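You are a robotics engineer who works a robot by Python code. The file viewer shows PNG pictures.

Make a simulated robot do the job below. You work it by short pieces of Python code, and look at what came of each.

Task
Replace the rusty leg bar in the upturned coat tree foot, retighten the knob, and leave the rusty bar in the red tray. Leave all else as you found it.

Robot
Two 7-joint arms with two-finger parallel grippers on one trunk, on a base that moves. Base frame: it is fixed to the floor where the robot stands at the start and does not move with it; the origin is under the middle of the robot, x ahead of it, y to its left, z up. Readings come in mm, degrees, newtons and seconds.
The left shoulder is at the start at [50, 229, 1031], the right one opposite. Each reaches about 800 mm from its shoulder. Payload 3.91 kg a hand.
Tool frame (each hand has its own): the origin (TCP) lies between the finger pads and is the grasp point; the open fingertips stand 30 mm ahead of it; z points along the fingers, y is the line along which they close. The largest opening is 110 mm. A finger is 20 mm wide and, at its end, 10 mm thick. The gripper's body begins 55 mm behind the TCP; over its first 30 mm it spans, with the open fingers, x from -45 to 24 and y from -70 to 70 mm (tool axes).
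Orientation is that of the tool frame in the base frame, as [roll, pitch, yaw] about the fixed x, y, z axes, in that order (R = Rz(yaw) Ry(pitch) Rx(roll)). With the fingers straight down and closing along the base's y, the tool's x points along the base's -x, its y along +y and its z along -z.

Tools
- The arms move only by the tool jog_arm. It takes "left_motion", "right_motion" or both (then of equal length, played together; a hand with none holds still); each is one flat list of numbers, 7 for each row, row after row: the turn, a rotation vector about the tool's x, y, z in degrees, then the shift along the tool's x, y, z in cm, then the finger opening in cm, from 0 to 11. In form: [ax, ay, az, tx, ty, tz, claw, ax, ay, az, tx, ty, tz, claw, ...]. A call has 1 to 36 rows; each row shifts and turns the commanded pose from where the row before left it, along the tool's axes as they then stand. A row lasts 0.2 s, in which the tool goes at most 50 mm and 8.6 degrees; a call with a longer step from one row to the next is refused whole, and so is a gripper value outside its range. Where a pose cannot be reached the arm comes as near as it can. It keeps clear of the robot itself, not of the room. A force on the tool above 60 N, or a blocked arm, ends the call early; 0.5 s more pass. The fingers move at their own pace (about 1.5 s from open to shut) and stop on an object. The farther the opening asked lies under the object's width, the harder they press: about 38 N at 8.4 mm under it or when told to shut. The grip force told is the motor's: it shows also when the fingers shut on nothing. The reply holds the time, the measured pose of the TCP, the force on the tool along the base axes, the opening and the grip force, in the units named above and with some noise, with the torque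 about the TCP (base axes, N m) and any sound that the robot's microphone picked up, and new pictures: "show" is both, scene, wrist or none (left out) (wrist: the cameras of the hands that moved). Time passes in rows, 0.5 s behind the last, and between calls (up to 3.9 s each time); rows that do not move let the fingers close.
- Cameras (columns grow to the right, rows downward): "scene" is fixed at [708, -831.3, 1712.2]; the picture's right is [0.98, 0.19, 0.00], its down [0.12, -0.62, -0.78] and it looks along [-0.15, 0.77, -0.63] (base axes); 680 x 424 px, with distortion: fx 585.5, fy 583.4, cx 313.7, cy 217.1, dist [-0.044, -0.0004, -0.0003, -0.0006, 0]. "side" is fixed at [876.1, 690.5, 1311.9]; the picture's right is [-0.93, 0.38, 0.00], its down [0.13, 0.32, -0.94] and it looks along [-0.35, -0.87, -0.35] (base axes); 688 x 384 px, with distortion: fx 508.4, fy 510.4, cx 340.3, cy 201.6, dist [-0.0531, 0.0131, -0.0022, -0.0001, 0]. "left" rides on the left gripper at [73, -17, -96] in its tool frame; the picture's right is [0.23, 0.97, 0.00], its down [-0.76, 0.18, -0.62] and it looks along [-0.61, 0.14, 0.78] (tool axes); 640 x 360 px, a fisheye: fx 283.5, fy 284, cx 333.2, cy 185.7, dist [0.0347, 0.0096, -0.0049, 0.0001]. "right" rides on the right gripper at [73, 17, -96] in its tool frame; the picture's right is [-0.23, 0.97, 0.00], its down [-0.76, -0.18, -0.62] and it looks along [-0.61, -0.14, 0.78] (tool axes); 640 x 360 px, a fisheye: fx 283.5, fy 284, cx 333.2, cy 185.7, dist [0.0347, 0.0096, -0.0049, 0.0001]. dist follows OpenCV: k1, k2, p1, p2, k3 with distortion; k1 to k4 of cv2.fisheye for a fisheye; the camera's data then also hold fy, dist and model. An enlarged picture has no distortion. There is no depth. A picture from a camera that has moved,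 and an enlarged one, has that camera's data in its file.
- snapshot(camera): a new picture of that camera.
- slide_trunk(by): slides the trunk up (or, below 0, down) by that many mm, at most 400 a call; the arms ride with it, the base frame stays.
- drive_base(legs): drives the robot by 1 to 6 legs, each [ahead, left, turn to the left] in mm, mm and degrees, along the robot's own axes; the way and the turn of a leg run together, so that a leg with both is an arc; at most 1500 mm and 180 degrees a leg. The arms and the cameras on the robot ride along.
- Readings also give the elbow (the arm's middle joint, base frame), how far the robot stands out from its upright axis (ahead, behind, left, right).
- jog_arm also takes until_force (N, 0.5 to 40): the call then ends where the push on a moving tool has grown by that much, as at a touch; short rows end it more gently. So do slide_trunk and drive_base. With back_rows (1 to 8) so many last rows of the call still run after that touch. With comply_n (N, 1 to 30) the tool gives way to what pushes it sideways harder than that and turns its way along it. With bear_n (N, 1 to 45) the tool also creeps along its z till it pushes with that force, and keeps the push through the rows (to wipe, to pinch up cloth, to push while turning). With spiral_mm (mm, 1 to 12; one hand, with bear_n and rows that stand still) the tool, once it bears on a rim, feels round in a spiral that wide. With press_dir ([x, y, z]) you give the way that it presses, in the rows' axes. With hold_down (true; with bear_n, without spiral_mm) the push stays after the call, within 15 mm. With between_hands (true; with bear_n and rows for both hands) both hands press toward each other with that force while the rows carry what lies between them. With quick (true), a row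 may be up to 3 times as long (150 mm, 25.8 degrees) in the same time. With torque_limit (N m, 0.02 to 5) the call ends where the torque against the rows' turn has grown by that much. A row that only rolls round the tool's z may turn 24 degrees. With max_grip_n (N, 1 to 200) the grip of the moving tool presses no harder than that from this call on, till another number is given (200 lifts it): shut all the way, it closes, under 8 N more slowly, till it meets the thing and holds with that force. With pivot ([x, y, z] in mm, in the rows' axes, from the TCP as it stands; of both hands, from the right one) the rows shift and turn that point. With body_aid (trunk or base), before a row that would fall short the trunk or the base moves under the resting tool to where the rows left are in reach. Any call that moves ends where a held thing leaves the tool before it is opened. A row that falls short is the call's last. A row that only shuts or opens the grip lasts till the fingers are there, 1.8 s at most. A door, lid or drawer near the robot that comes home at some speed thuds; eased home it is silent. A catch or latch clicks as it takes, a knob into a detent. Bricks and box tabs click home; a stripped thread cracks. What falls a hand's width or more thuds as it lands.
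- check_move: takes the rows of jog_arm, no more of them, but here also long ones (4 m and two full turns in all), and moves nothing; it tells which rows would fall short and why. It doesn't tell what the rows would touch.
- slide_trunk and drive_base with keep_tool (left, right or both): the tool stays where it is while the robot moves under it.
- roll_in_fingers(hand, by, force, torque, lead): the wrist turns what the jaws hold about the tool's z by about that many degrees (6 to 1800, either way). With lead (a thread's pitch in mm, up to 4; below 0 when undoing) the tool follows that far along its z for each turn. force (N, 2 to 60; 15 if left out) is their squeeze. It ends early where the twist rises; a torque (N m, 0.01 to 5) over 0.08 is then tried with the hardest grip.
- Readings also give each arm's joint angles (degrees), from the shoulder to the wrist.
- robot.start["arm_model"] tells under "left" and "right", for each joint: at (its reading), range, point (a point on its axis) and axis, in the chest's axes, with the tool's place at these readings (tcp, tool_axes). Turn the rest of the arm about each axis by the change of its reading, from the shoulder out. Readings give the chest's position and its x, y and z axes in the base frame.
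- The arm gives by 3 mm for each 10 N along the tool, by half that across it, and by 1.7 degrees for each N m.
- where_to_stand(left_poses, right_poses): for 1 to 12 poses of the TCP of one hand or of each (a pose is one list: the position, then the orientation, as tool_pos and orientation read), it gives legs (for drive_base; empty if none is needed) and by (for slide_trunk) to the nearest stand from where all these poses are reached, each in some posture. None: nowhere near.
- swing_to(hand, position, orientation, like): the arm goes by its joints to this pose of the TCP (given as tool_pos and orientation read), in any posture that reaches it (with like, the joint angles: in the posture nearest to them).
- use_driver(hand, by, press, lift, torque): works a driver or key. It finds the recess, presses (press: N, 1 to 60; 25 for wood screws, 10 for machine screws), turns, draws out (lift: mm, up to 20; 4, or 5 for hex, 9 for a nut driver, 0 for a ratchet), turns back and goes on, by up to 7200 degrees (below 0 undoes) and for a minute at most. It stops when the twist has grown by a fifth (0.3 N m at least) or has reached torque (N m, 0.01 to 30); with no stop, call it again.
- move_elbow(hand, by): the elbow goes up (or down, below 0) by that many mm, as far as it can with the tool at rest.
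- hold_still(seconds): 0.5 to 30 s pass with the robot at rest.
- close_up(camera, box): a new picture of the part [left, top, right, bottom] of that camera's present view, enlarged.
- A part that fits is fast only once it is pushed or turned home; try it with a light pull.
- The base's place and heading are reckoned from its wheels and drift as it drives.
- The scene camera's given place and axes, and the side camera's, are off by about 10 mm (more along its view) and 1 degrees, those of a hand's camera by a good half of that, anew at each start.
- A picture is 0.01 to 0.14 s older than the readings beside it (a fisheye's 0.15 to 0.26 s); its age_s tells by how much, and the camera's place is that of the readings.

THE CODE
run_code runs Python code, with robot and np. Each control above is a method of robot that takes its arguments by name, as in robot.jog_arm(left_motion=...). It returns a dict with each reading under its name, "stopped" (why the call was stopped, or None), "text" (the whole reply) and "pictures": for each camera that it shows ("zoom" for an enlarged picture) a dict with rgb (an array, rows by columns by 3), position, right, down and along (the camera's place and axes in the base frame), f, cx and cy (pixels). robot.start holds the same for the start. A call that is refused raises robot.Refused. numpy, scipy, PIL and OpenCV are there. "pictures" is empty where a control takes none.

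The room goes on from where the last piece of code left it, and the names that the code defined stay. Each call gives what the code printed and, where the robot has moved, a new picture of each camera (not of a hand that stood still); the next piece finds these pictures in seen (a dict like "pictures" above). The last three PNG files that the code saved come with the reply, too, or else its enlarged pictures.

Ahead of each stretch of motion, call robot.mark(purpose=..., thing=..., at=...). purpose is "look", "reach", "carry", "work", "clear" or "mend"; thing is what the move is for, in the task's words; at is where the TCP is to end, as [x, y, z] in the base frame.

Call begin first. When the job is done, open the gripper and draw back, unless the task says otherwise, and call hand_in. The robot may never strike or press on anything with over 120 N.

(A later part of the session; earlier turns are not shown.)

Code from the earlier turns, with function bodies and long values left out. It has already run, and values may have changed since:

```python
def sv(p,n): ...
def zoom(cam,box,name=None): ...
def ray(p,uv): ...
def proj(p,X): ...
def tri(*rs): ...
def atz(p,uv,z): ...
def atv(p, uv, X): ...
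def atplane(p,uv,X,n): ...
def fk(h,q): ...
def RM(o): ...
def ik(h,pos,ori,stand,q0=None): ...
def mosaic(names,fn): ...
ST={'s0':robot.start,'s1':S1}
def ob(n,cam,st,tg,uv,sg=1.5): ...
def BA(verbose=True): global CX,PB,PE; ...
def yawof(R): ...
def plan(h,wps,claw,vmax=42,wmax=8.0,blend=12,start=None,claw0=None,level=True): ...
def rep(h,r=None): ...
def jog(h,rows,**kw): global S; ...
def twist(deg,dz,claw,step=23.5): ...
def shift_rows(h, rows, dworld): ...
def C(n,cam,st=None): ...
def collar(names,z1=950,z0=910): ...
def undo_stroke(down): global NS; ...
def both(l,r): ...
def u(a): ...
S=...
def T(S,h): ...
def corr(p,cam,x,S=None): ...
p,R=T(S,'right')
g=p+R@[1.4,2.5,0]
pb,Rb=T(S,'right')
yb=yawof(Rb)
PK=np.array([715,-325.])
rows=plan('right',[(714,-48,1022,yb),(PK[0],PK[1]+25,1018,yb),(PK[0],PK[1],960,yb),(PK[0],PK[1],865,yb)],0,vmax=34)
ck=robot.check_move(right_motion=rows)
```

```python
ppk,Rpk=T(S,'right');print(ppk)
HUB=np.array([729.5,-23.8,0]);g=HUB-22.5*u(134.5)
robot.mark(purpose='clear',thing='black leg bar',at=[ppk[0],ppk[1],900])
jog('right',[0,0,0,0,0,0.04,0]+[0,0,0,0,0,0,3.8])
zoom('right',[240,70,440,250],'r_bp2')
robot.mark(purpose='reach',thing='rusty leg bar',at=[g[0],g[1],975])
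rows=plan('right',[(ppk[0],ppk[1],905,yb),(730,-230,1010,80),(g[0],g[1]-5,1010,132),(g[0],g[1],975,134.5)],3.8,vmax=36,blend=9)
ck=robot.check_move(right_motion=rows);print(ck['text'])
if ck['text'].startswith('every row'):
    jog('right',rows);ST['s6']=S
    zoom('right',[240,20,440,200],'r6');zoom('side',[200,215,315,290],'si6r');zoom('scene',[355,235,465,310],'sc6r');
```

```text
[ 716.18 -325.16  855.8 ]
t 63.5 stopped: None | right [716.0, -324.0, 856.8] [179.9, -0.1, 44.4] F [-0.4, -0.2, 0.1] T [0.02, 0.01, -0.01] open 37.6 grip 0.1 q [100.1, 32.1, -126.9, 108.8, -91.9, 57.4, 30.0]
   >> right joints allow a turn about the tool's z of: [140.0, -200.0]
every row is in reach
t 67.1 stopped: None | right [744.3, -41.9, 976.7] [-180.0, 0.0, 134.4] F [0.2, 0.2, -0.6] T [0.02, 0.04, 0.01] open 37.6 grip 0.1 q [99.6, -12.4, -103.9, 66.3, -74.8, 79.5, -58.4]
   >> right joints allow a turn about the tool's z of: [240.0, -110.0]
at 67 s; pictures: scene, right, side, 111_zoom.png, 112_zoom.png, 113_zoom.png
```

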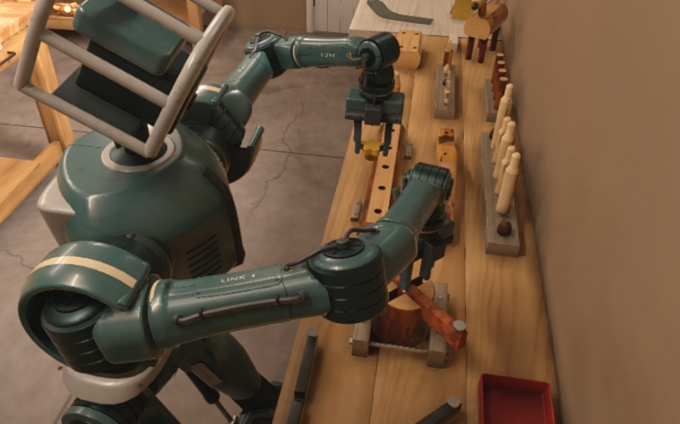

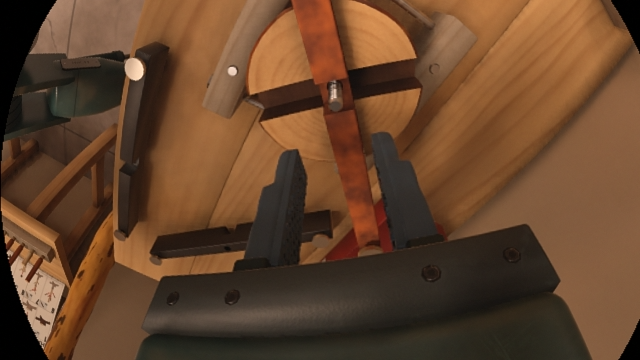

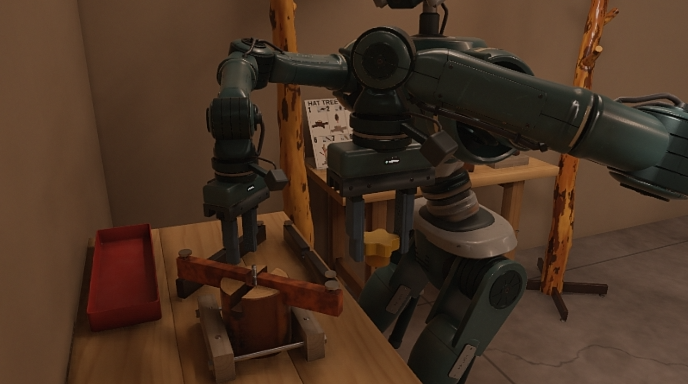

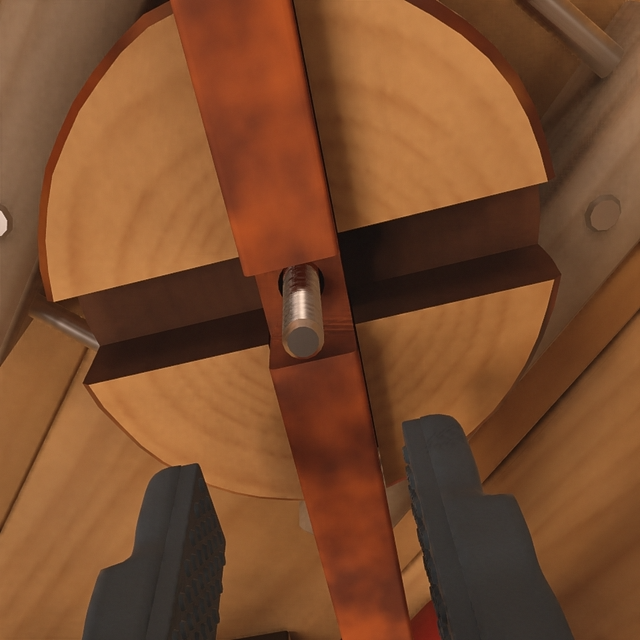

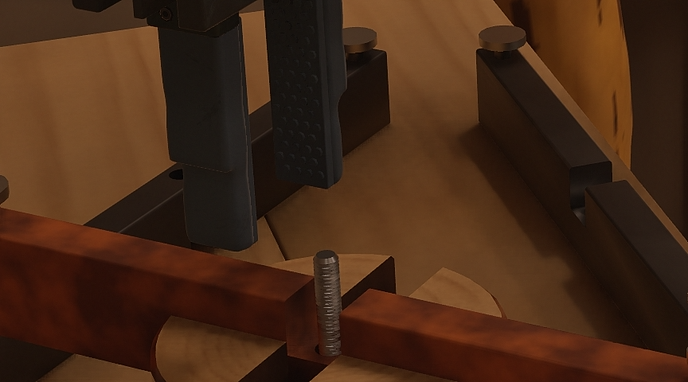

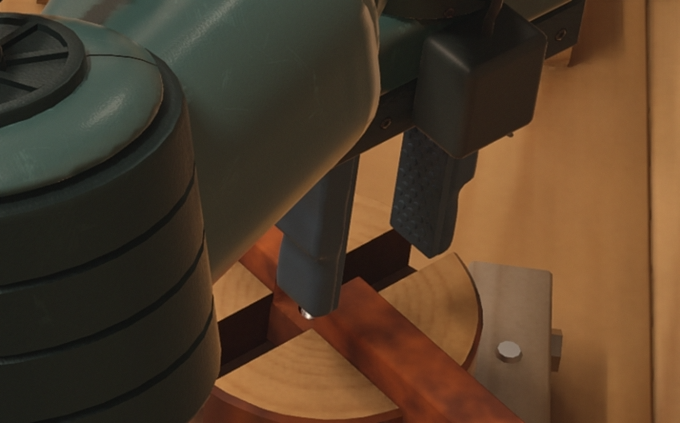

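```python
def intool(n,st,uv,depth,h='right'):
    q=C(n,h,st);p,R=T(ST[st],h);o,d=ray(q,uv);o=R.T@(o-p);d=R.T@d;return o+d*(depth-o[2])/d[2]
print('hole gripped',intool('r_bup','bup',(281,241),18.3),intool('r_bup','bup',(248,241),18.3),intool('r_bup','bup',(314,241),18.3))
print('stud gripped',intool('r_bg','bgrip',(278,288),4.2))
for uv in [(146,0),(235,288),(343,620),(294,0),(349,275),(381,480)]: print(intool('r_bp','bpark',uv,18.8))
p,R=T(S,'right');print(p);d=p[2]-923.5
print('stud',intool('r6','s6',(303,343),p[2]-937.7))
for uv in [(170,0),(243,277),(271,369),(338,639),(292,0),(337,257),(358,352),(410,639)]: print(intool('r6','s6',uv,d+.5))
for uv in [(51,302),(546,182),(89,383),(555,279)]: print('slot',intool('r6','s6',uv,p[2]-910))
zoom('right',[85,30,205,250],'r6s');zoom('right',[130,190,350,280],'r6b');
```

```text
hole gripped [22.77  0.1  18.3 ] [23.93 -4.95 18.3 ] [21.61  5.15 18.3 ]
stud gripped [22.74 -0.02  4.2 ]
[60.78 -8.77 18.8 ]
[16.37 -8.92 18.8 ]
[-73.52  -8.01  18.8 ]
[56.46 10.15 18.8 ]
[14.55  9.72 18.8 ]
[-31.81   7.52  18.8 ]
[743.63 -42.66 976.43]
stud [25.19  4.82 38.73]
[79.28 -4.64 53.43]
[34.77 -4.75 53.43]
[15.17 -4.03 53.43]
[-64.47  -5.08  53.43]
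[75.   14.25 53.43]
[34.41 13.7  53.43]
[14.77 14.32 53.43]
[-68.92  13.95  53.43]
slot [ 34.85 -47.83  66.43]
slot [35.28 56.18 66.43]
slot [ 15.54 -47.05  66.43]
slot [15.7  57.54 66.43]
at 67 s; pictures: 115_zoom.png, 116_zoom.png
```

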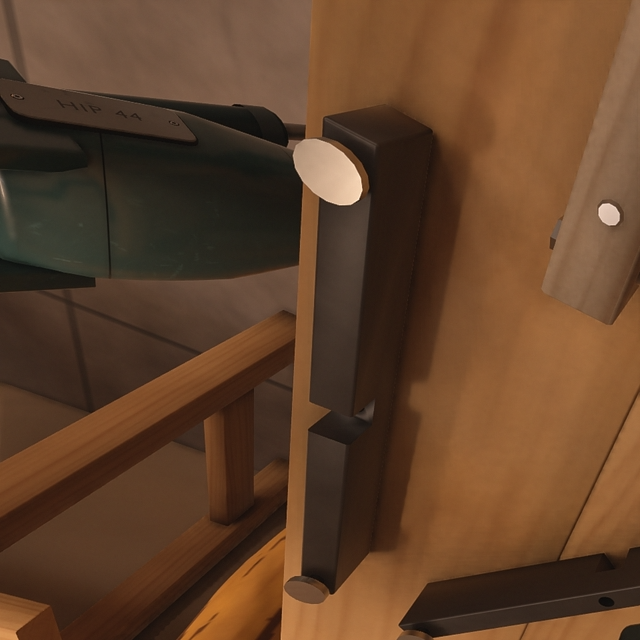

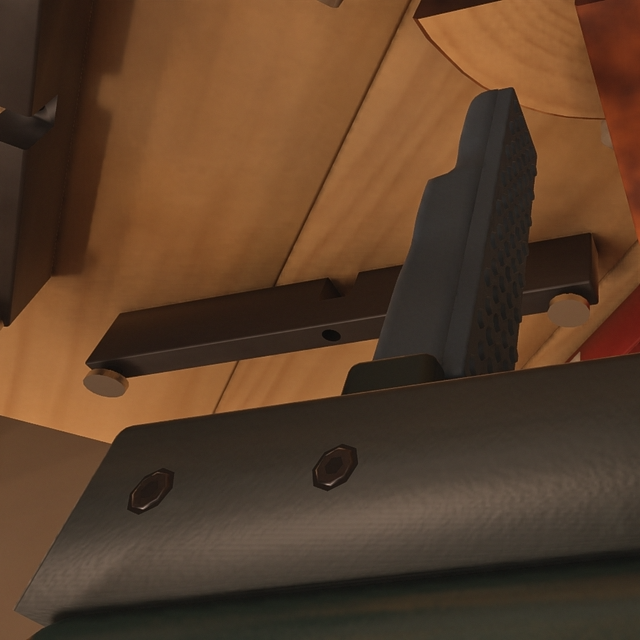

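```python
g=p+R@[2.6,4.8,0]
robot.mark(purpose='reach',thing='rusty leg bar',at=[g[0],g[1],942])
jog('right',plan('right',[(g[0],g[1],960,134.5),(g[0],g[1],942,134.5)],3.2,vmax=14,blend=3))
if abs(S['right_ft_force'][2])<3:
    jog('right',[0,0,0,0,0,0,0]*3);ST['rgrip']=S
zoom('right',[240,70,440,250],'r_rg');zoom('side',[200,215,315,290],'si_rg');
```

```text
t 68.4 stopped: None | right [746.1, -35.7, 942.8] [179.7, -0.3, 134.4] F [0.5, -0.1, 0.8] T [0.0, 0.0, -0.02] open 31.5 grip 0.1 q [95.6, -14.3, -106.0, 63.1, -76.8, 76.7, -59.3]
   >> right joints allow a turn about the tool's z of: [240.0, -110.0]
t 69.6 stopped: None | right [744.8, -38.7, 942.2] [-179.7, -0.4, 134.9] F [-5.1, -6.3, 1.5] T [-0.16, 0.14, -0.01] open 18.7 grip 37.8 q [95.6, -14.3, -106.1, 63.2, -76.5, 77.2, -59.8]
   >> left_mean force: [0.33, 0.14, -0.65]
   >> right_mean force: [-4.17, -4.44, 0.99]
   >> right joints allow a turn about the tool's z of: [240.0, -110.0]
at 70 s; pictures: scene, right, side, 119_zoom.png, 120_zoom.png
```

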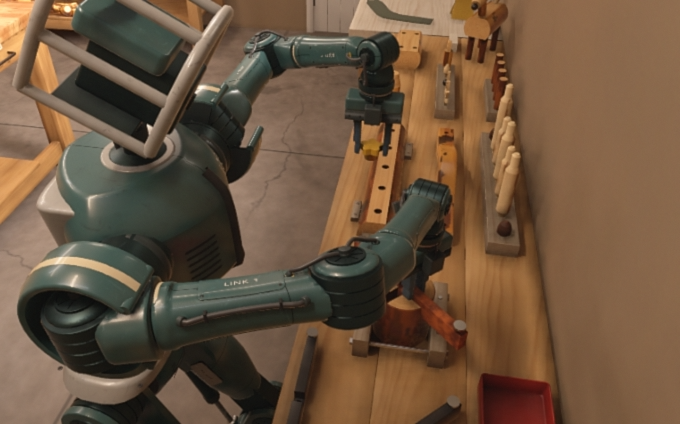

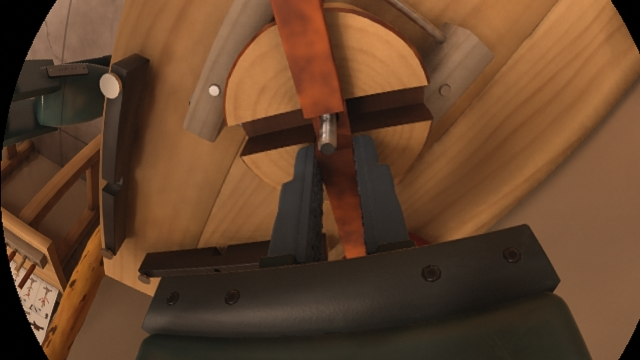

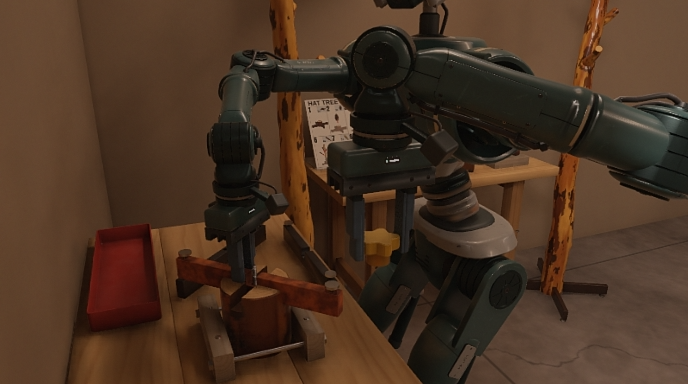

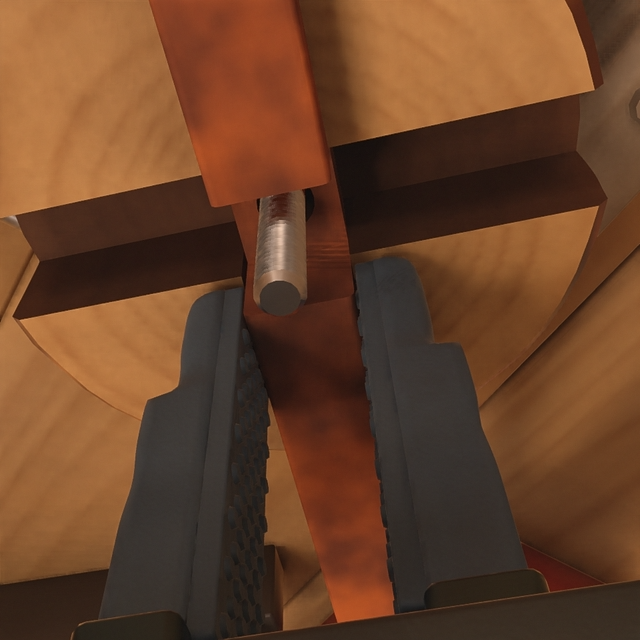

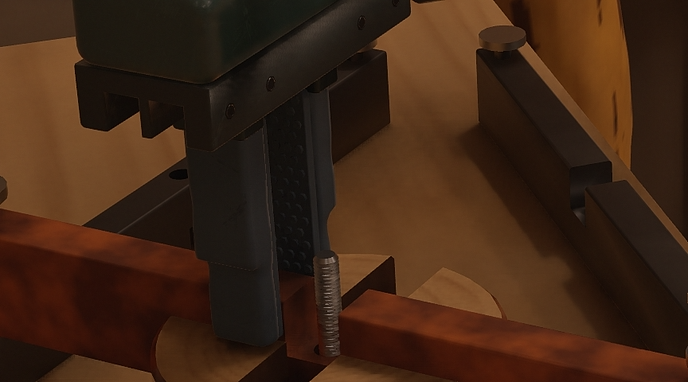

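```python
pr,Rr=T(S,'right');print(pr,intool('r_rg','rgrip',(280,298),4.4))
robot.mark(purpose='carry',thing='rusty leg bar',at=[pr[0],pr[1],pr[2]+58])
A=np.array(plan('right',[(pr[0],pr[1],pr[2]+58,134.6)],0,vmax=5,start=(pr,RM([180,-0.2,134.6])),level=False)).reshape(-1,7);A[0,4]-=0.1
jog('right',A.ravel(),until_force=22);ST['rup']=S
zoom('right',[240,70,440,250],'r_rup');zoom('side',[200,215,315,290],'si_rup');zoom('scene',[355,235,465,310],'sc_rup')
t1=tri(ray(C('sc_tray','scene'),(131,91)),ray(C('si_tray','side'),(434,263)));t2=tri(ray(C('sc_tray','scene'),(549,153)),ray(C('si_tray','side'),(215,302)))
t3=tri(ray(C('r1_f','right','s1'),(168,326)),ray(C('si_tray','side'),(406,38)));t4=tri(ray(C('r1_f','right','s1'),(198,397)),ray(C('si_tray','side'),(246,58)))
print(t1,t2,t3,t4,atz(C('sc_tray','scene'),(582,0),802),atz(C('sc_tray','scene'),(572,0),802))
```

```text
[744.87 -37.87 941.73] [20.74 -0.    4.4 ]
t 72.9 stopped: None | right [747.0, -36.7, 1001.6] [180.0, -0.1, 134.6] F [-0.6, 0.3, -4.6] T [-0.07, -0.11, -0.01] open 18.7 grip 37.9 q [101.2, -13.6, -101.6, 63.5, -73.6, 82.3, -59.7]
   >> right joints allow a turn about the tool's z of: [240.0, -110.0]
(array([ 876.59, -140.25,  839.36]), [0.8, 0.8]) (array([ 994.93, -140.92,  840.11]), [0.4, 0.4]) (array([ 875.02, -518.98,  838.95]), [1.0, 1.0]) (array([ 994.69, -520.81,  838.74]), [0.4, 0.4]) [1024.5   -51.44  802.  ] [1021.44  -52.    802.  ]
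at 73 s; pictures: scene, right, side, 123_zoom.png, 124_zoom.png, 125_zoom.png
```

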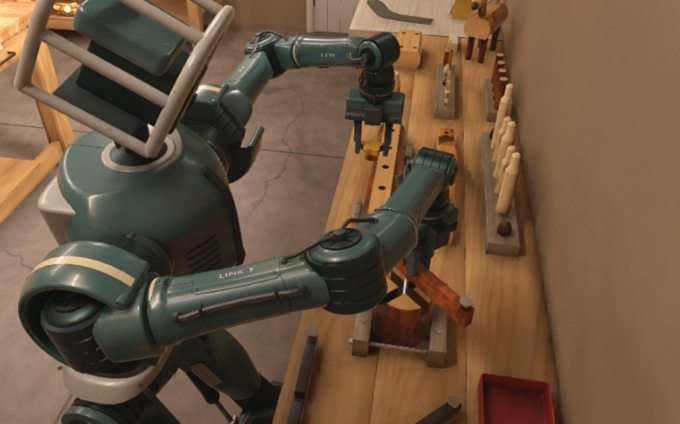

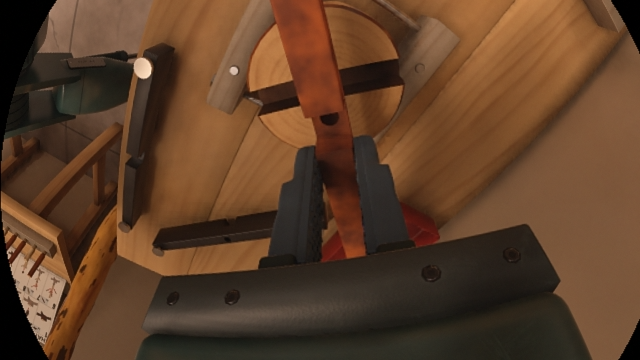

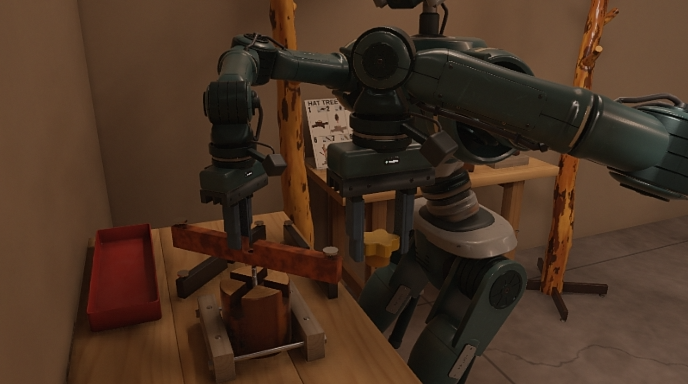

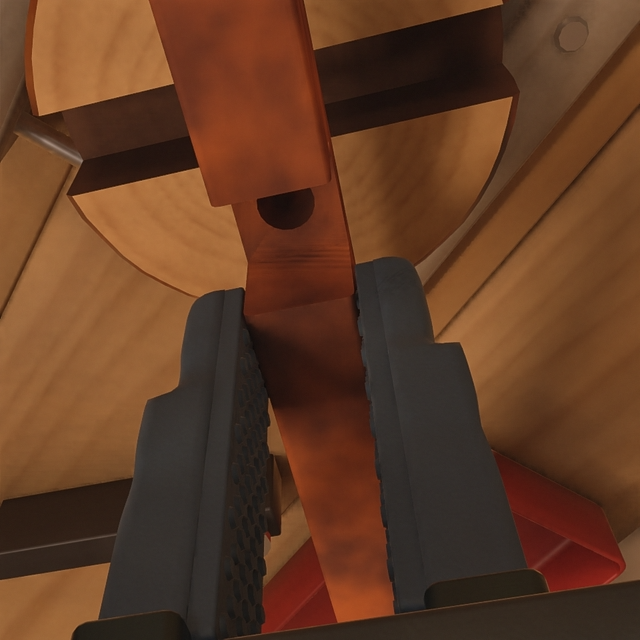

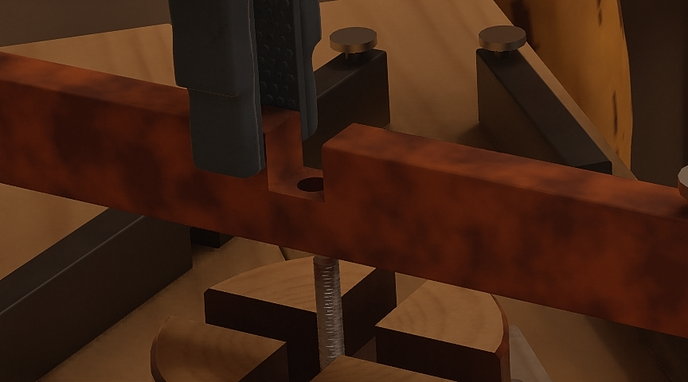

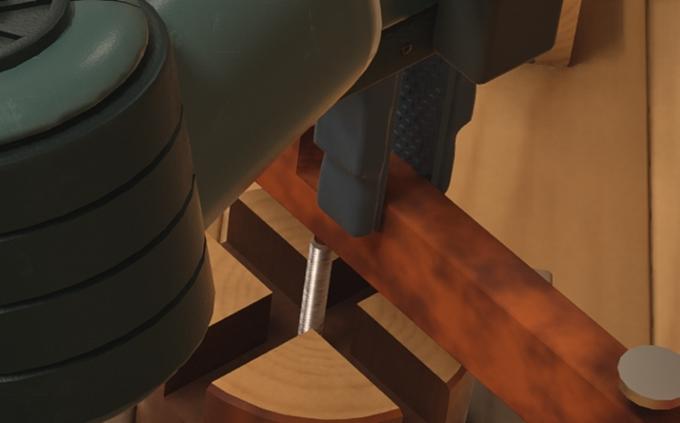

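```python
robot.mark(purpose='carry',thing='rusty leg bar',at=[920,-351,860])
rows=plan('right',[(750,-42,1024,134),(912,-338,1015,92),(920,-351,950,90),(920,-351,872,90)],0,vmax=34)
ck=robot.check_move(right_motion=rows+[0,0,0,0,0,1.6,0]);print(ck['text'])
if ck['text'].startswith('every row'):
    jog('right',rows)
    if not S['stopped']: jog('right',[0,0,0,0,0,0.25,0]*8,until_force=5)
ST['tray']=S
zoom('side',[70,190,200,340],'si_tr2');
```

```text
every row is in reach
t 76.8 stopped: None | right [921.8, -351.0, 869.6] [-179.8, 0.1, 89.9] F [1.0, -1.0, -4.1] T [-0.07, -0.02, -0.04] open 18.7 grip 37.8 q [86.8, 14.9, -111.0, 45.6, -76.6, 72.5, -60.8]
   >> right joints allow a turn about the tool's z of: [240.0, -110.0]
t 78.7 stopped: stopped in row 7 (right hand): the force on the tool changed by as much as was asked; the commanded pose now lies on the row's line, as far along as the tool got | right [921.1, -352.0, 859.5] [-179.8, -0.4, 90.1] F [-0.9, -0.1, -1.7] T [0.01, 0.01, -0.02] open 18.7 grip 38.4 q [85.6, 14.9, -110.8, 45.1, -76.8, 71.4, -61.4]
   >> right joints allow a turn about the tool's z of: [240.0, -110.0]
   >> stopped in row 7 (right hand): the force on the tool changed by as much as was asked; the commanded pose now lies on the row's line, as far along as the tool got
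at 79 s; pictures: scene, right, side, 130_zoom.png
```

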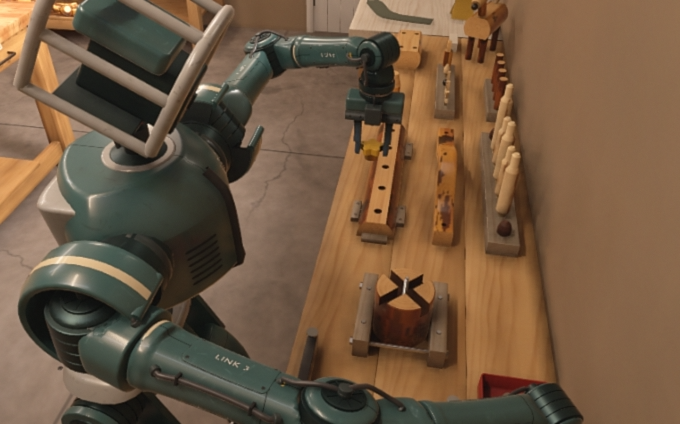

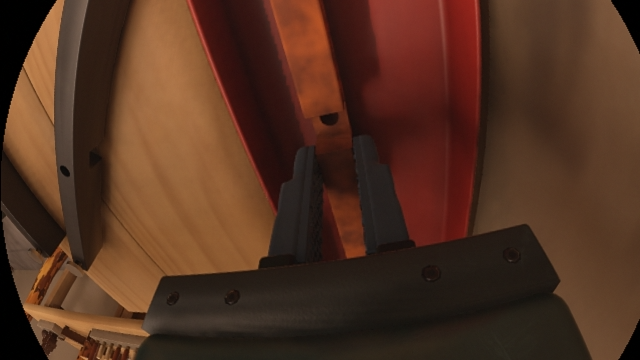

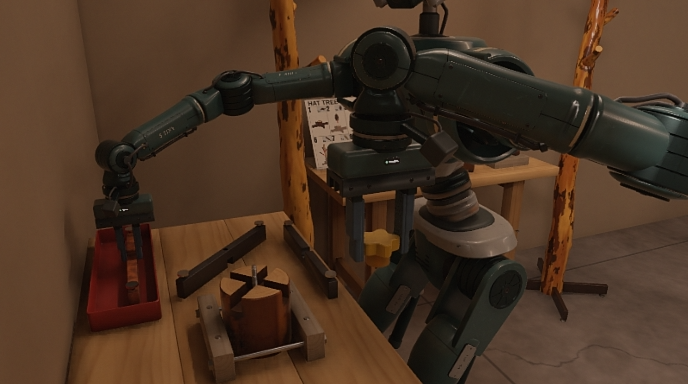

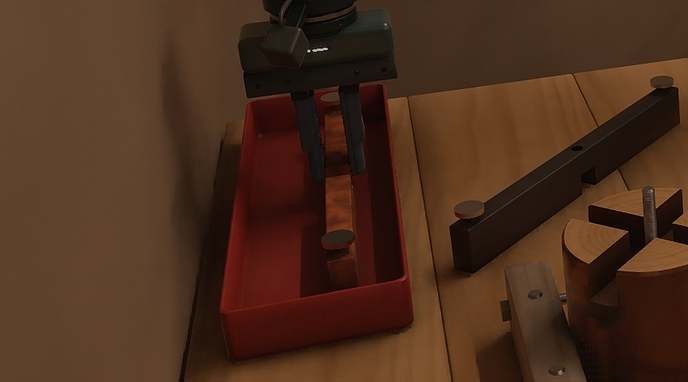

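```python
p,R=T(S,'right')
robot.mark(purpose='clear',thing='rusty leg bar',at=[p[0],p[1],930])
jog('right',[0,0,0,0,0,0.03,0]+[0,0,0,0,0,0,3.6])
p,R=T(S,'right');g=np.array([567.8,-243.8,0])-21.5*u(90.4)
robot.mark(purpose='reach',thing='new leg bar',at=[g[0],g[1],890])
rows=plan('right',[(p[0],p[1],945,90.2),(g[0],g[1],945,90.4),(g[0],g[1],890,90.4)],3.6,vmax=38,blend=14)
ck=robot.check_move(right_motion=rows+[0,0,0,0,0,3.6,3.6]);print(ck['text'])
if ck['text'].startswith('every row'):
    jog('right',rows);ST['s7']=S
    zoom('right',[240,20,440,200],'r7');zoom('right',[320,200,400,270],'r7b');
```

```text
t 79.3 stopped: None | right [920.6, -352.6, 859.9] [-179.9, -0.4, 90.0] F [-0.5, -0.1, -0.4] T [-0.01, 0.03, -0.01] open 35.7 grip 0.1 q [85.6, 15.2, -110.9, 45.5, -76.9, 71.3, -61.3]
   >> right joints allow a turn about the tool's z of: [240.0, -110.0]
every row is in reach
t 82.9 stopped: None | right [566.4, -265.5, 890.5] [179.9, 0.1, 90.5] F [0.0, -0.3, 0.0] T [-0.06, -0.02, 0.01] open 35.7 grip 0.1 q [98.7, 25.2, -119.6, 134.9, -103.2, 66.4, 20.0]
   >> right joints allow a turn about the tool's z of: [160.0, -190.0]
at 83 s; pictures: scene, right, side, 135_zoom.png, 136_zoom.png
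```

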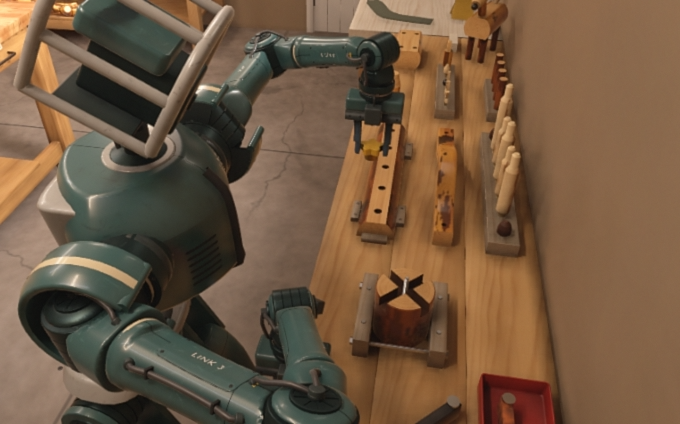

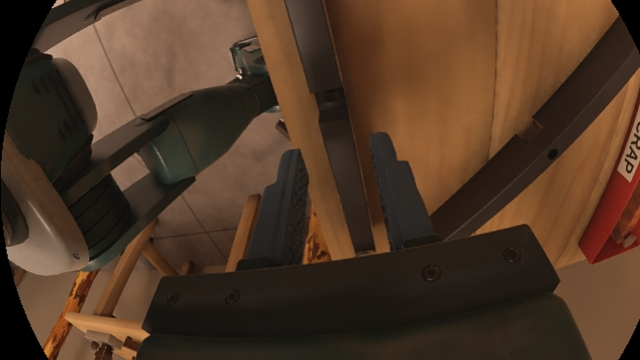

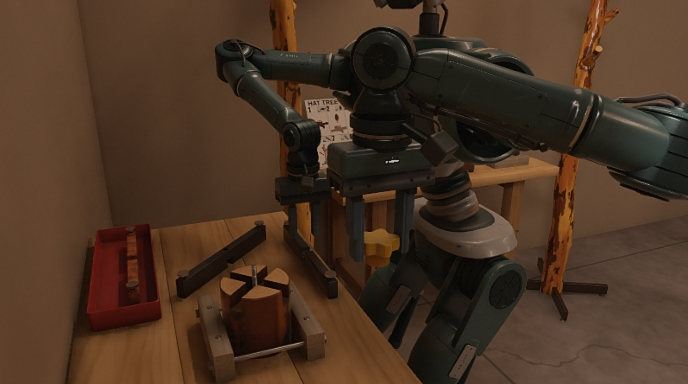

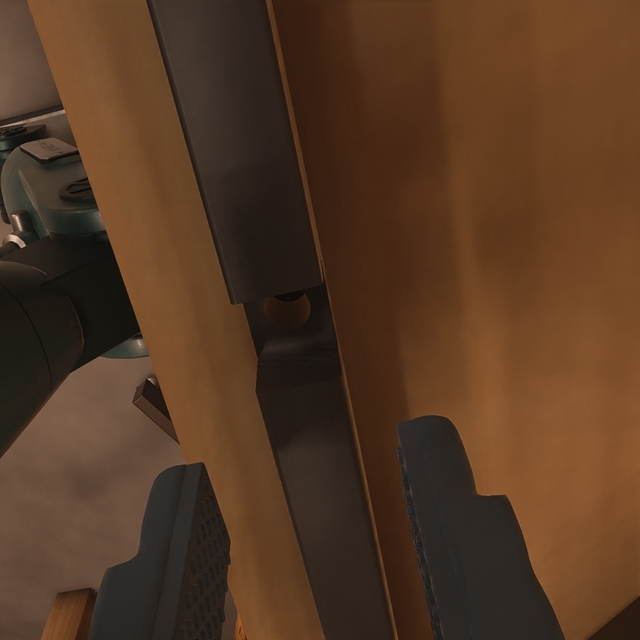

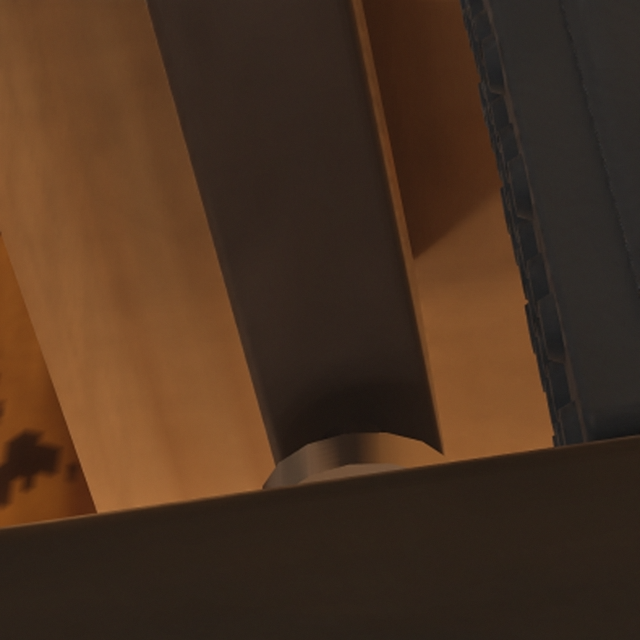

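```python
p,R=T(S,'right');print(p);d=p[2]-838.2
for uv in [(147,0),(231,304),(256,393),(325,639),(267,0),(322,284),(341,376),(390,639)]: print(intool('r7','s7',uv,d+.5))
print('hole',intool('r7','s7',(288,309),d+18))
print('rusty ref',[intool('r_rup','rup',uv,18.7) for uv in [(211,207),(328,183),(244,318),(354,295)]],intool('r_rup','rup',(286,203),36.2))
```

```text
[ 567.25 -265.39  890.08]
[79.74 -8.09 52.38]
[30.16 -8.35 52.38]
[10.64 -8.37 52.38]
[-63.37  -8.47  52.38]
[75.55 10.36 52.38]
[29.98  9.86 52.38]
[10.39  9.89 52.38]
[-67.37   8.61  52.38]
hole [20.35  0.84 69.88]
rusty ref [array([30.69, -9.08, 18.7 ]), array([30.45,  9.15, 18.7 ]), array([10.2, -9.4, 18.7]), array([10.41,  9.45, 18.7 ])] [20.9   0.32 36.2 ]
at 83 s; pictures: none, as the robot has not moved
```

```python
g=p+R@[-1.0,0.6,0]
robot.mark(purpose='reach',thing='new leg bar',at=[g[0],g[1],856.4])
jog('right',plan('right',[(g[0],g[1],856.4,90.4)],2.8,vmax=14,level=False)+[0,0,0,0,0,0,0]*3);ST['ngrip']=S
zoom('right',[240,70,440,250],'r_ng');
```

```text
t 85.1 stopped: None | right [568.2, -265.8, 855.4] [179.9, 0.1, 90.5] F [0.7, 0.6, 1.0] T [0.0, -0.03, -0.01] open 18.3 grip 37.3 q [93.9, 24.1, -123.0, 132.1, -109.6, 64.8, 20.8]
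   >> left_mean force: [0.39, -0.2, -0.7]
   >> right_mean force: [0.55, -0.42, 0.5]
   >> right joints allow a turn about the tool's z of: [160.0, -210.0]
at 85 s; pictures: scene, right, side, 139_zoom.png
```

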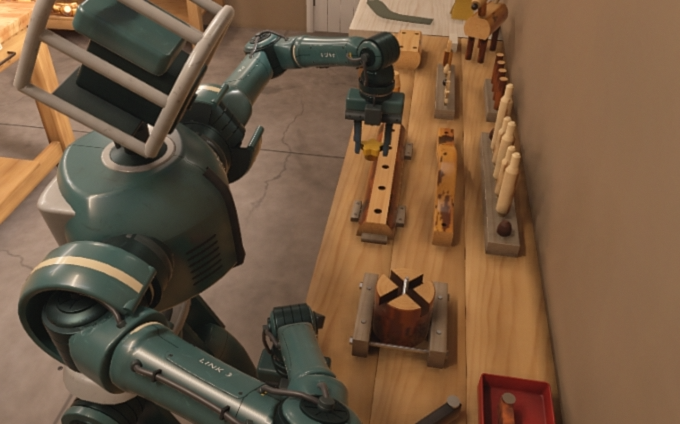

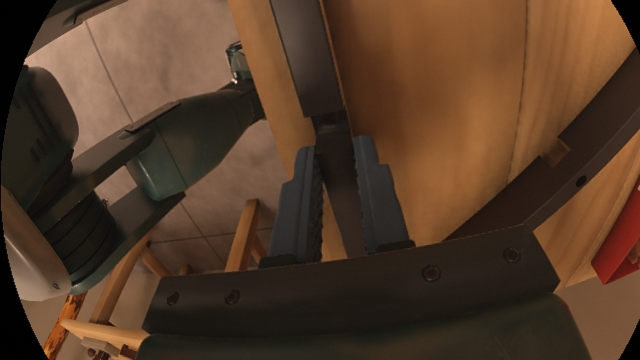

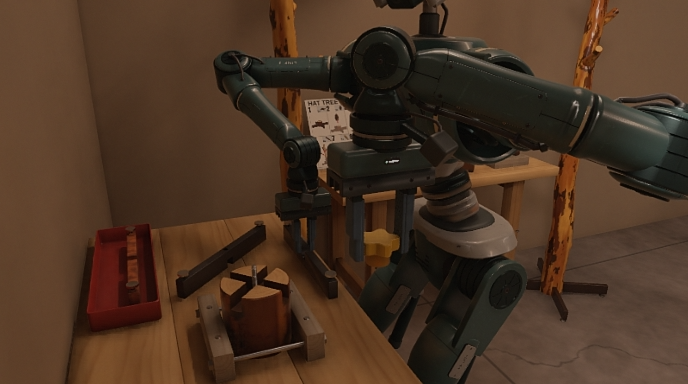

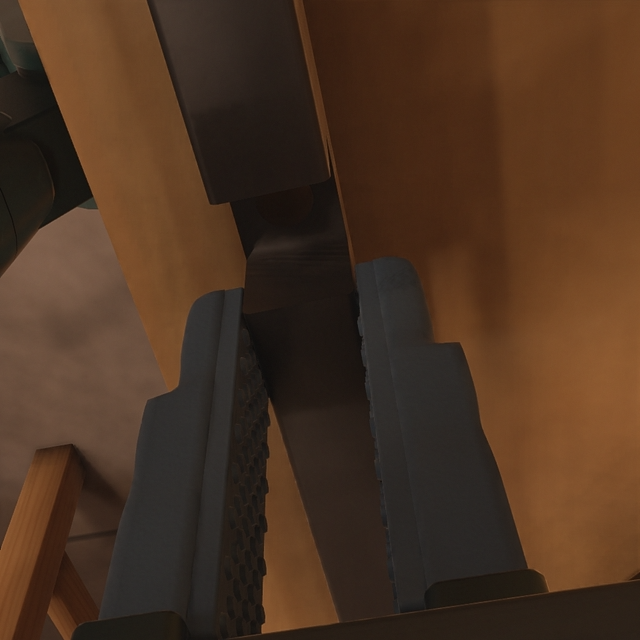

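```python
p,R=T(S,'right');print(p,T(ST['rup'],'right')[0])
robot.mark(purpose='carry',thing='new leg bar',at=[745.4,-38,942])
rows=plan('right',[(p[0],p[1],905,90.5),(600,-230,1020,98),(743,-41,1028,134),(745.4,-38,1000,134.6)],0,vmax=32,blend=8)
ck=robot.check_move(right_motion=rows);print(ck['text'])
if ck['text'].startswith('every row'):
    jog('right',rows);ST['n1']=S
    zoom('right',[240,20,440,200],'r_n1');zoom('side',[200,215,315,290],'si_n1');zoom('scene',[355,235,465,310],'sc_n1');
```

```text
[ 568.17 -265.84  855.5 ] [ 746.28  -36.23 1000.96]
every row is in reach
t 88.8 stopped: None | right [745.9, -38.5, 999.3] [-179.8, 0.2, 134.4] F [-0.6, 0.1, -3.2] T [-0.06, -0.06, 0.01] open 18.3 grip 38.0 q [99.4, -13.3, -99.5, 63.8, -76.7, 84.0, -58.8]
   >> right joints allow a turn about the tool's z of: [240.0, -110.0]
at 89 s; pictures: scene, right, side, 143_zoom.png, 144_zoom.png, 145_zoom.png
```

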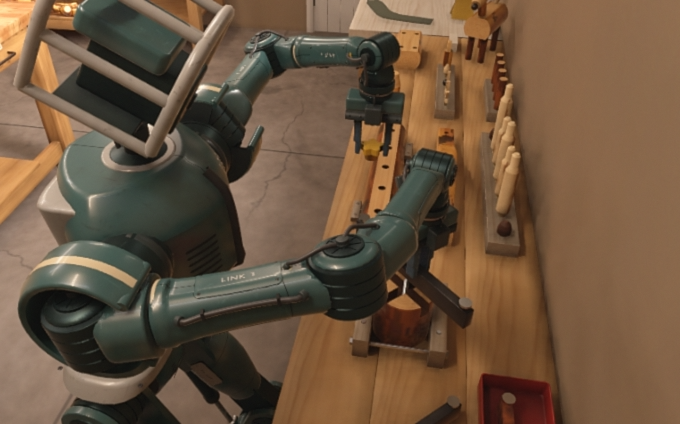

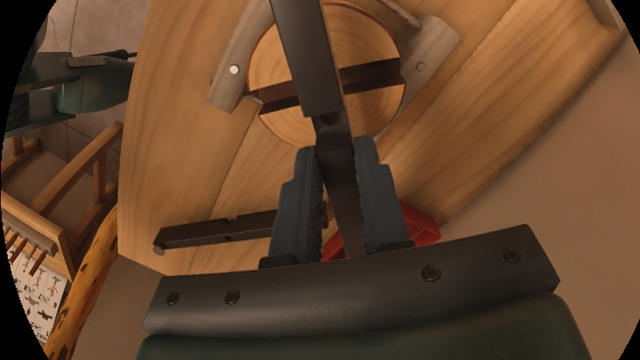

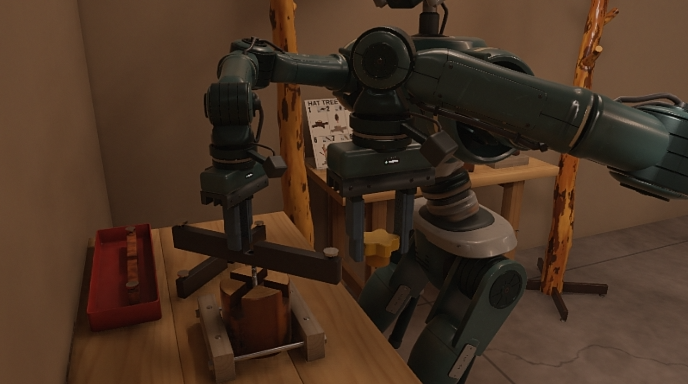

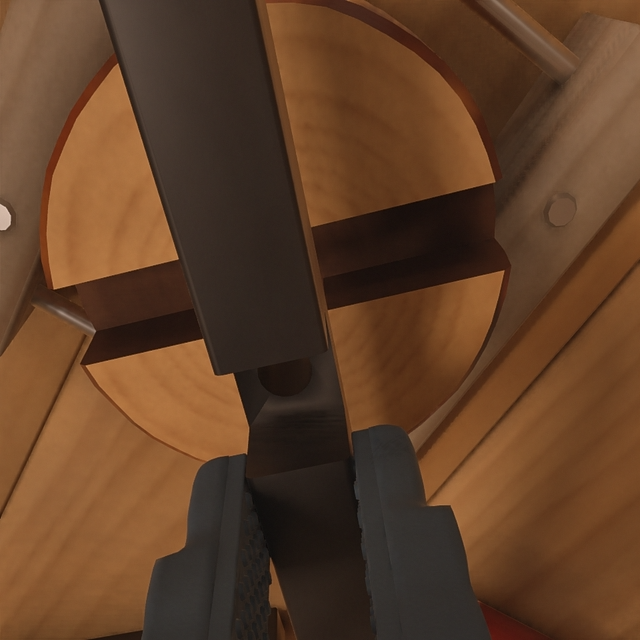

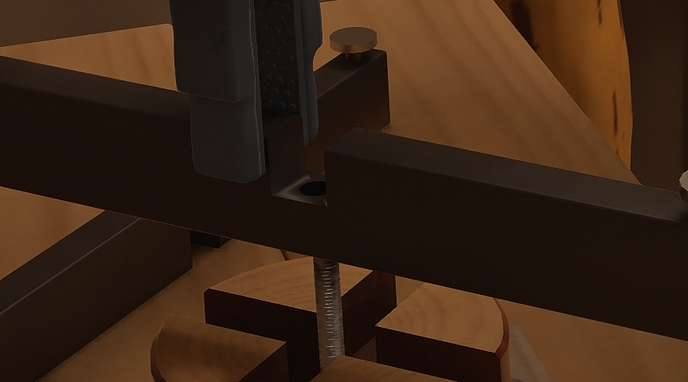

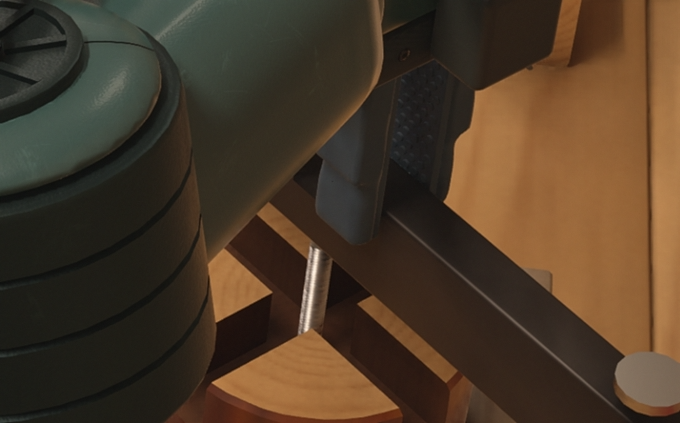

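```python
def hubfit(n,st,uvs):
    p,R=T(ST[st],'right');q=C(n,'right',st);X=np.array([atz(q,uv,910) for uv in uvs]);c=X.mean(0);d=X[1]-X[0]+X[3]-X[2]
    print(n,'centre',c,'len',np.linalg.norm(d)/2,'dir',np.degrees(np.arctan2(d[1],d[0]))+90,'tool yaw',yawof(R),'tcp',p);return c
hubfit('r6','s6',[(51,302),(546,182),(89,383),(555,279)]);print(atz(C('r6','right','s6'),(303,343),937.7))
c=hubfit('r_n1','n1',[(52,289),(490,184),(85,364),(505,269)])
hubfit('r_rg','rgrip',[(0,216),(594,91),(17,318),(599,205)])
p,R=T(S,'right');print('hole bottom',p+R@[21.1,0,54])
print('hole from side',atz(C('si_n1','side'),(314,189),p[2]-36.2),'stud from side',atz(C('si6r','side'),(326,253),937.7))
```

```text
r6 centre [729.26 -21.26 910.  ] len 104.30598866270168 dir 134.5611365524963 tool yaw 134.4 tcp [743.63 -42.66 976.43]
[729.45 -21.28 937.7 ]
r_n1 centre [728.64 -24.5  910.  ] len 105.17655939475613 dir 134.4731641210798 tool yaw 134.4 tcp [745.54 -37.65 998.61]
r_rg centre [730.91 -22.17 910.  ] len 102.82242375286509 dir 134.32103718760916 tool yaw 134.9 tcp [744.87 -37.87 941.73]
hole bottom [730.77 -22.84 944.53]
hole from side [732.18 -19.92 962.41] stud from side [728.84 -24.39 937.7 ]
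at 89 s; pictures: none, as the robot has not moved
```

```python
zoom('scene',[410,270,520,340],'sc_n1B');zoom('side',[130,195,240,260],'si_n1B');zoom('side',[275,225,385,290],'si_n1A');
```

```text
at 89 s; pictures: 147_zoom.png, 148_zoom.png, 149_zoom.png
```

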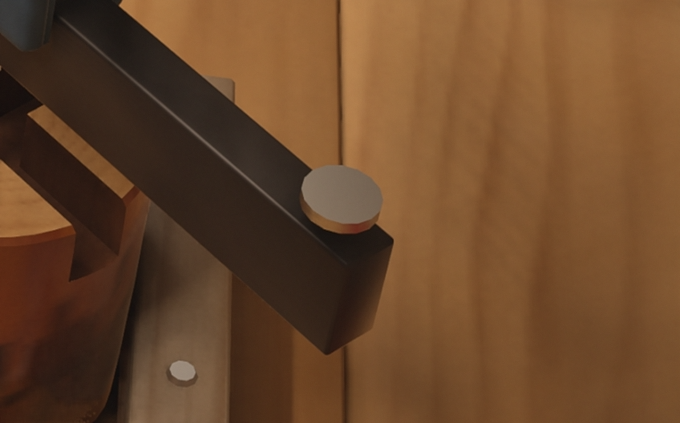

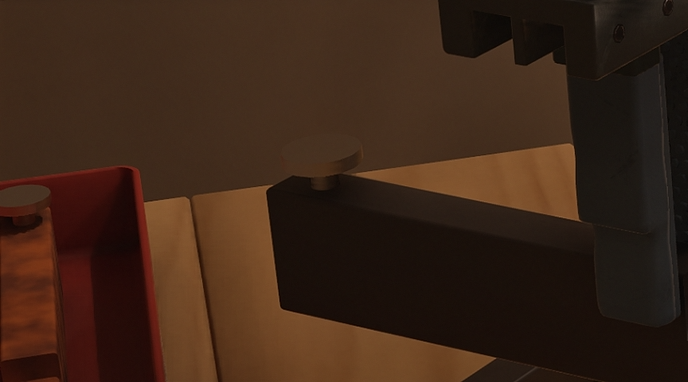

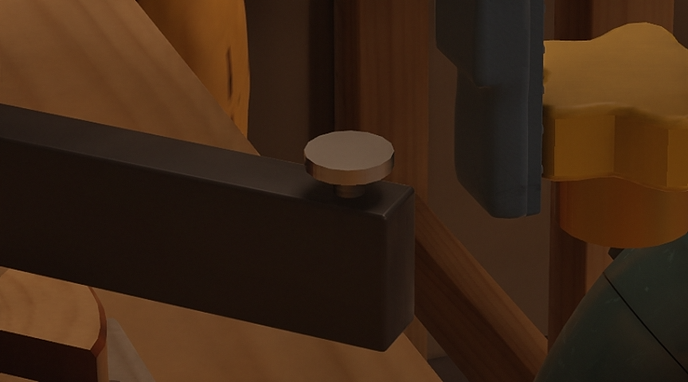

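```python
B0=tri(ray(C('sc_rB','scene'),(415,185)),ray(C('si_rB','side'),(219,75)))
B1=tri(ray(C('sc_n1B','scene'),(342,194.5)),ray(C('si_n1B','side'),(321.5,149.5)))
print(B0,B1,B1[0]-B0[0])
def onray(pic,uv,X,L):
    o,d=ray(pic,uv);b=d@(o-X);return o+d*(-b-np.sqrt(b*b-((o-X)@(o-X)-L*L)))
A0=onray(C('si_rA','side'),(409,54),B0[0],271.2);A1=onray(C('si_n1A','side'),(349,151),B1[0],271.2);print(A0,A1,A1-A0,'centre shift',(A1-A0+B1[0]-B0[0])/2)
print('finger',tri(ray(C('si_n1','side'),(305,147)),ray(C('sc_n1','scene'),(315,205))))
```

```text
(array([ 824.59, -119.79,  934.38]), [0.1, 0.1]) (array([ 825.78, -119.61,  991.38]), [0.0, 0.0]) [ 1.2   0.18 57.  ]
[633.63  72.79 934.23] [635.72  73.84 990.06] [ 2.09  1.05 55.83] centre shift [ 1.64  0.61 56.41]
finger (array([727.41, -40.04, 967.57]), [2.7, 2.7])
at 89 s; pictures: none, as the robot has not moved
```

```python
p,R=T(S,'right');g=p+[-1.85,-1.05,0];yw=yawof(R)+0.2
robot.mark(purpose='carry',thing='new leg bar',at=[g[0],g[1],942])
rows=plan('right',[(g[0],g[1],p[2]-2.5,yw),(g[0],g[1],p[2]-61,yw)],0,vmax=3.6,blend=0.6,level=False)
jog('right',rows,until_force=7);ST['n2']=S
zoom('right',[240,70,440,250],'r_n2');zoom('side',[200,215,315,290],'si_n2');
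```

```text
t 92.9 stopped: None | right [744.4, -39.5, 942.5] [-179.9, -0.1, 134.8] F [-1.0, -0.7, 2.1] T [-0.09, -0.06, -0.08] open 18.3 grip 37.4 q [93.8, -13.5, -103.5, 64.0, -80.3, 78.8, -58.7]
   >> right joints allow a turn about the tool's z of: [240.0, -110.0]
at 93 s; pictures: scene, right, side, 151_zoom.png, 152_zoom.png
```

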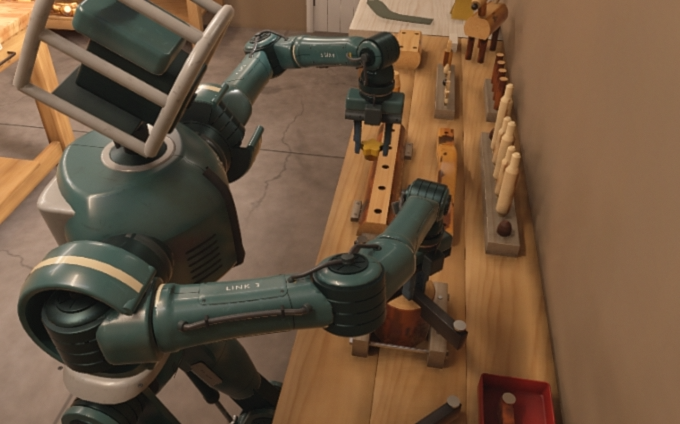

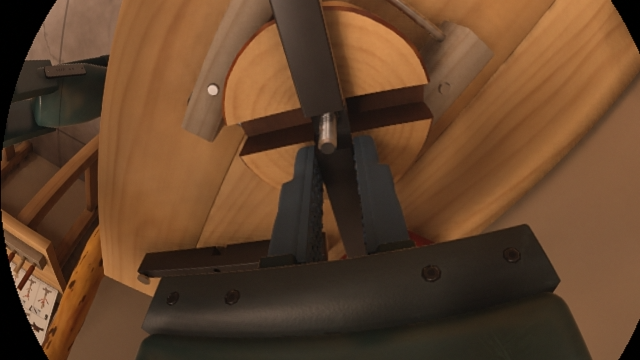

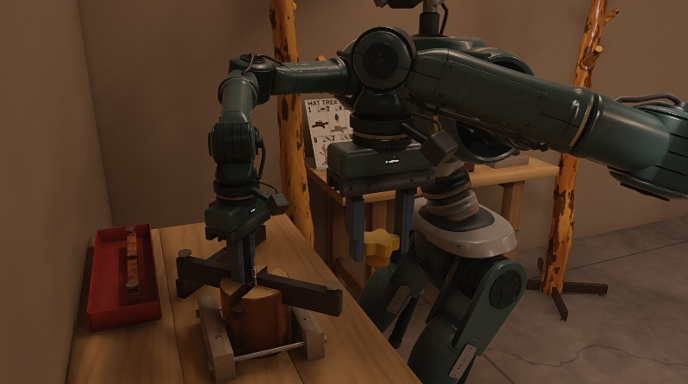

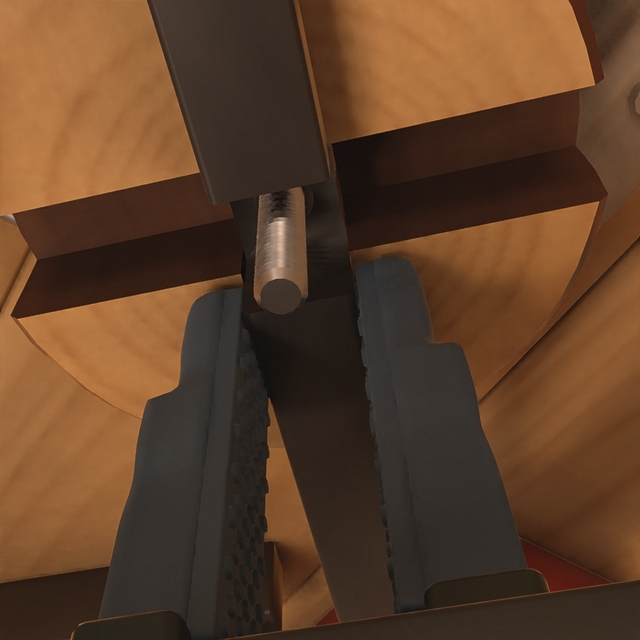

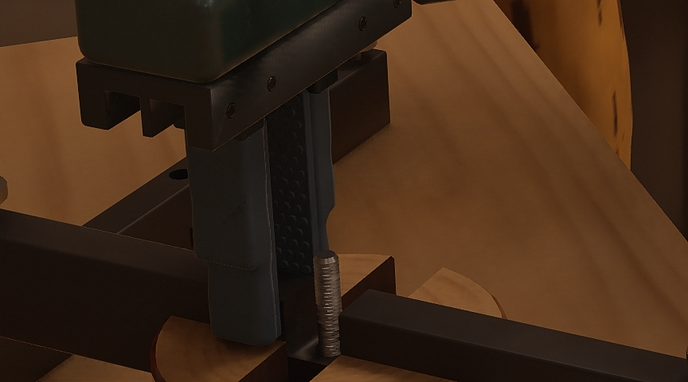

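```python
p,R=T(S,'right')
robot.mark(purpose='clear',thing='new leg bar',at=[p[0],p[1],995])
jog('right',[0,0,0,0,0,0,3.6])
p,R=T(S,'right')
robot.mark(purpose='reach',thing='black leg bar',at=[ppk[0],ppk[1],886])
rows=plan('right',[(p[0],p[1],1000,134.6),(722,-240,1000,72),(ppk[0],ppk[1],930,44.4),(ppk[0],ppk[1],886,44.3)],3.6,vmax=36,blend=9)
ck=robot.check_move(right_motion=rows);print(ck['text'])
if ck['text'].startswith('every row'):
    jog('right',rows);ST['s8']=S
    zoom('right',[240,20,440,200],'r8');zoom('scene',[320,220,490,380],'sc8');
```

```text
t 94.1 stopped: None | right [744.5, -39.4, 942.6] [-179.9, -0.1, 134.8] F [0.8, 0.3, 0.5] T [0.01, 0.01, 0.02] open 35.6 grip 0.1 q [93.8, -13.5, -103.4, 64.0, -80.3, 78.8, -58.7]
   >> left_mean force: [-0.17, -0.44, -0.75]
   >> right_mean force: [-0.02, -0.09, -0.86]
   >> right joints allow a turn about the tool's z of: [240.0, -110.0]
every row is in reach
t 98.0 stopped: None | right [715.9, -326.4, 883.1] [179.8, 0.0, 44.5] F [-0.6, 0.7, -1.0] T [0.01, -0.01, -0.01] open 35.6 grip 0.2 q [98.4, 36.2, -118.8, 110.6, -92.2, 65.5, 28.8]
   >> right joints allow a turn about the tool's z of: [140.0, -200.0]
at 98 s; pictures: scene, right, side, 157_zoom.png, 158_zoom.png
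```

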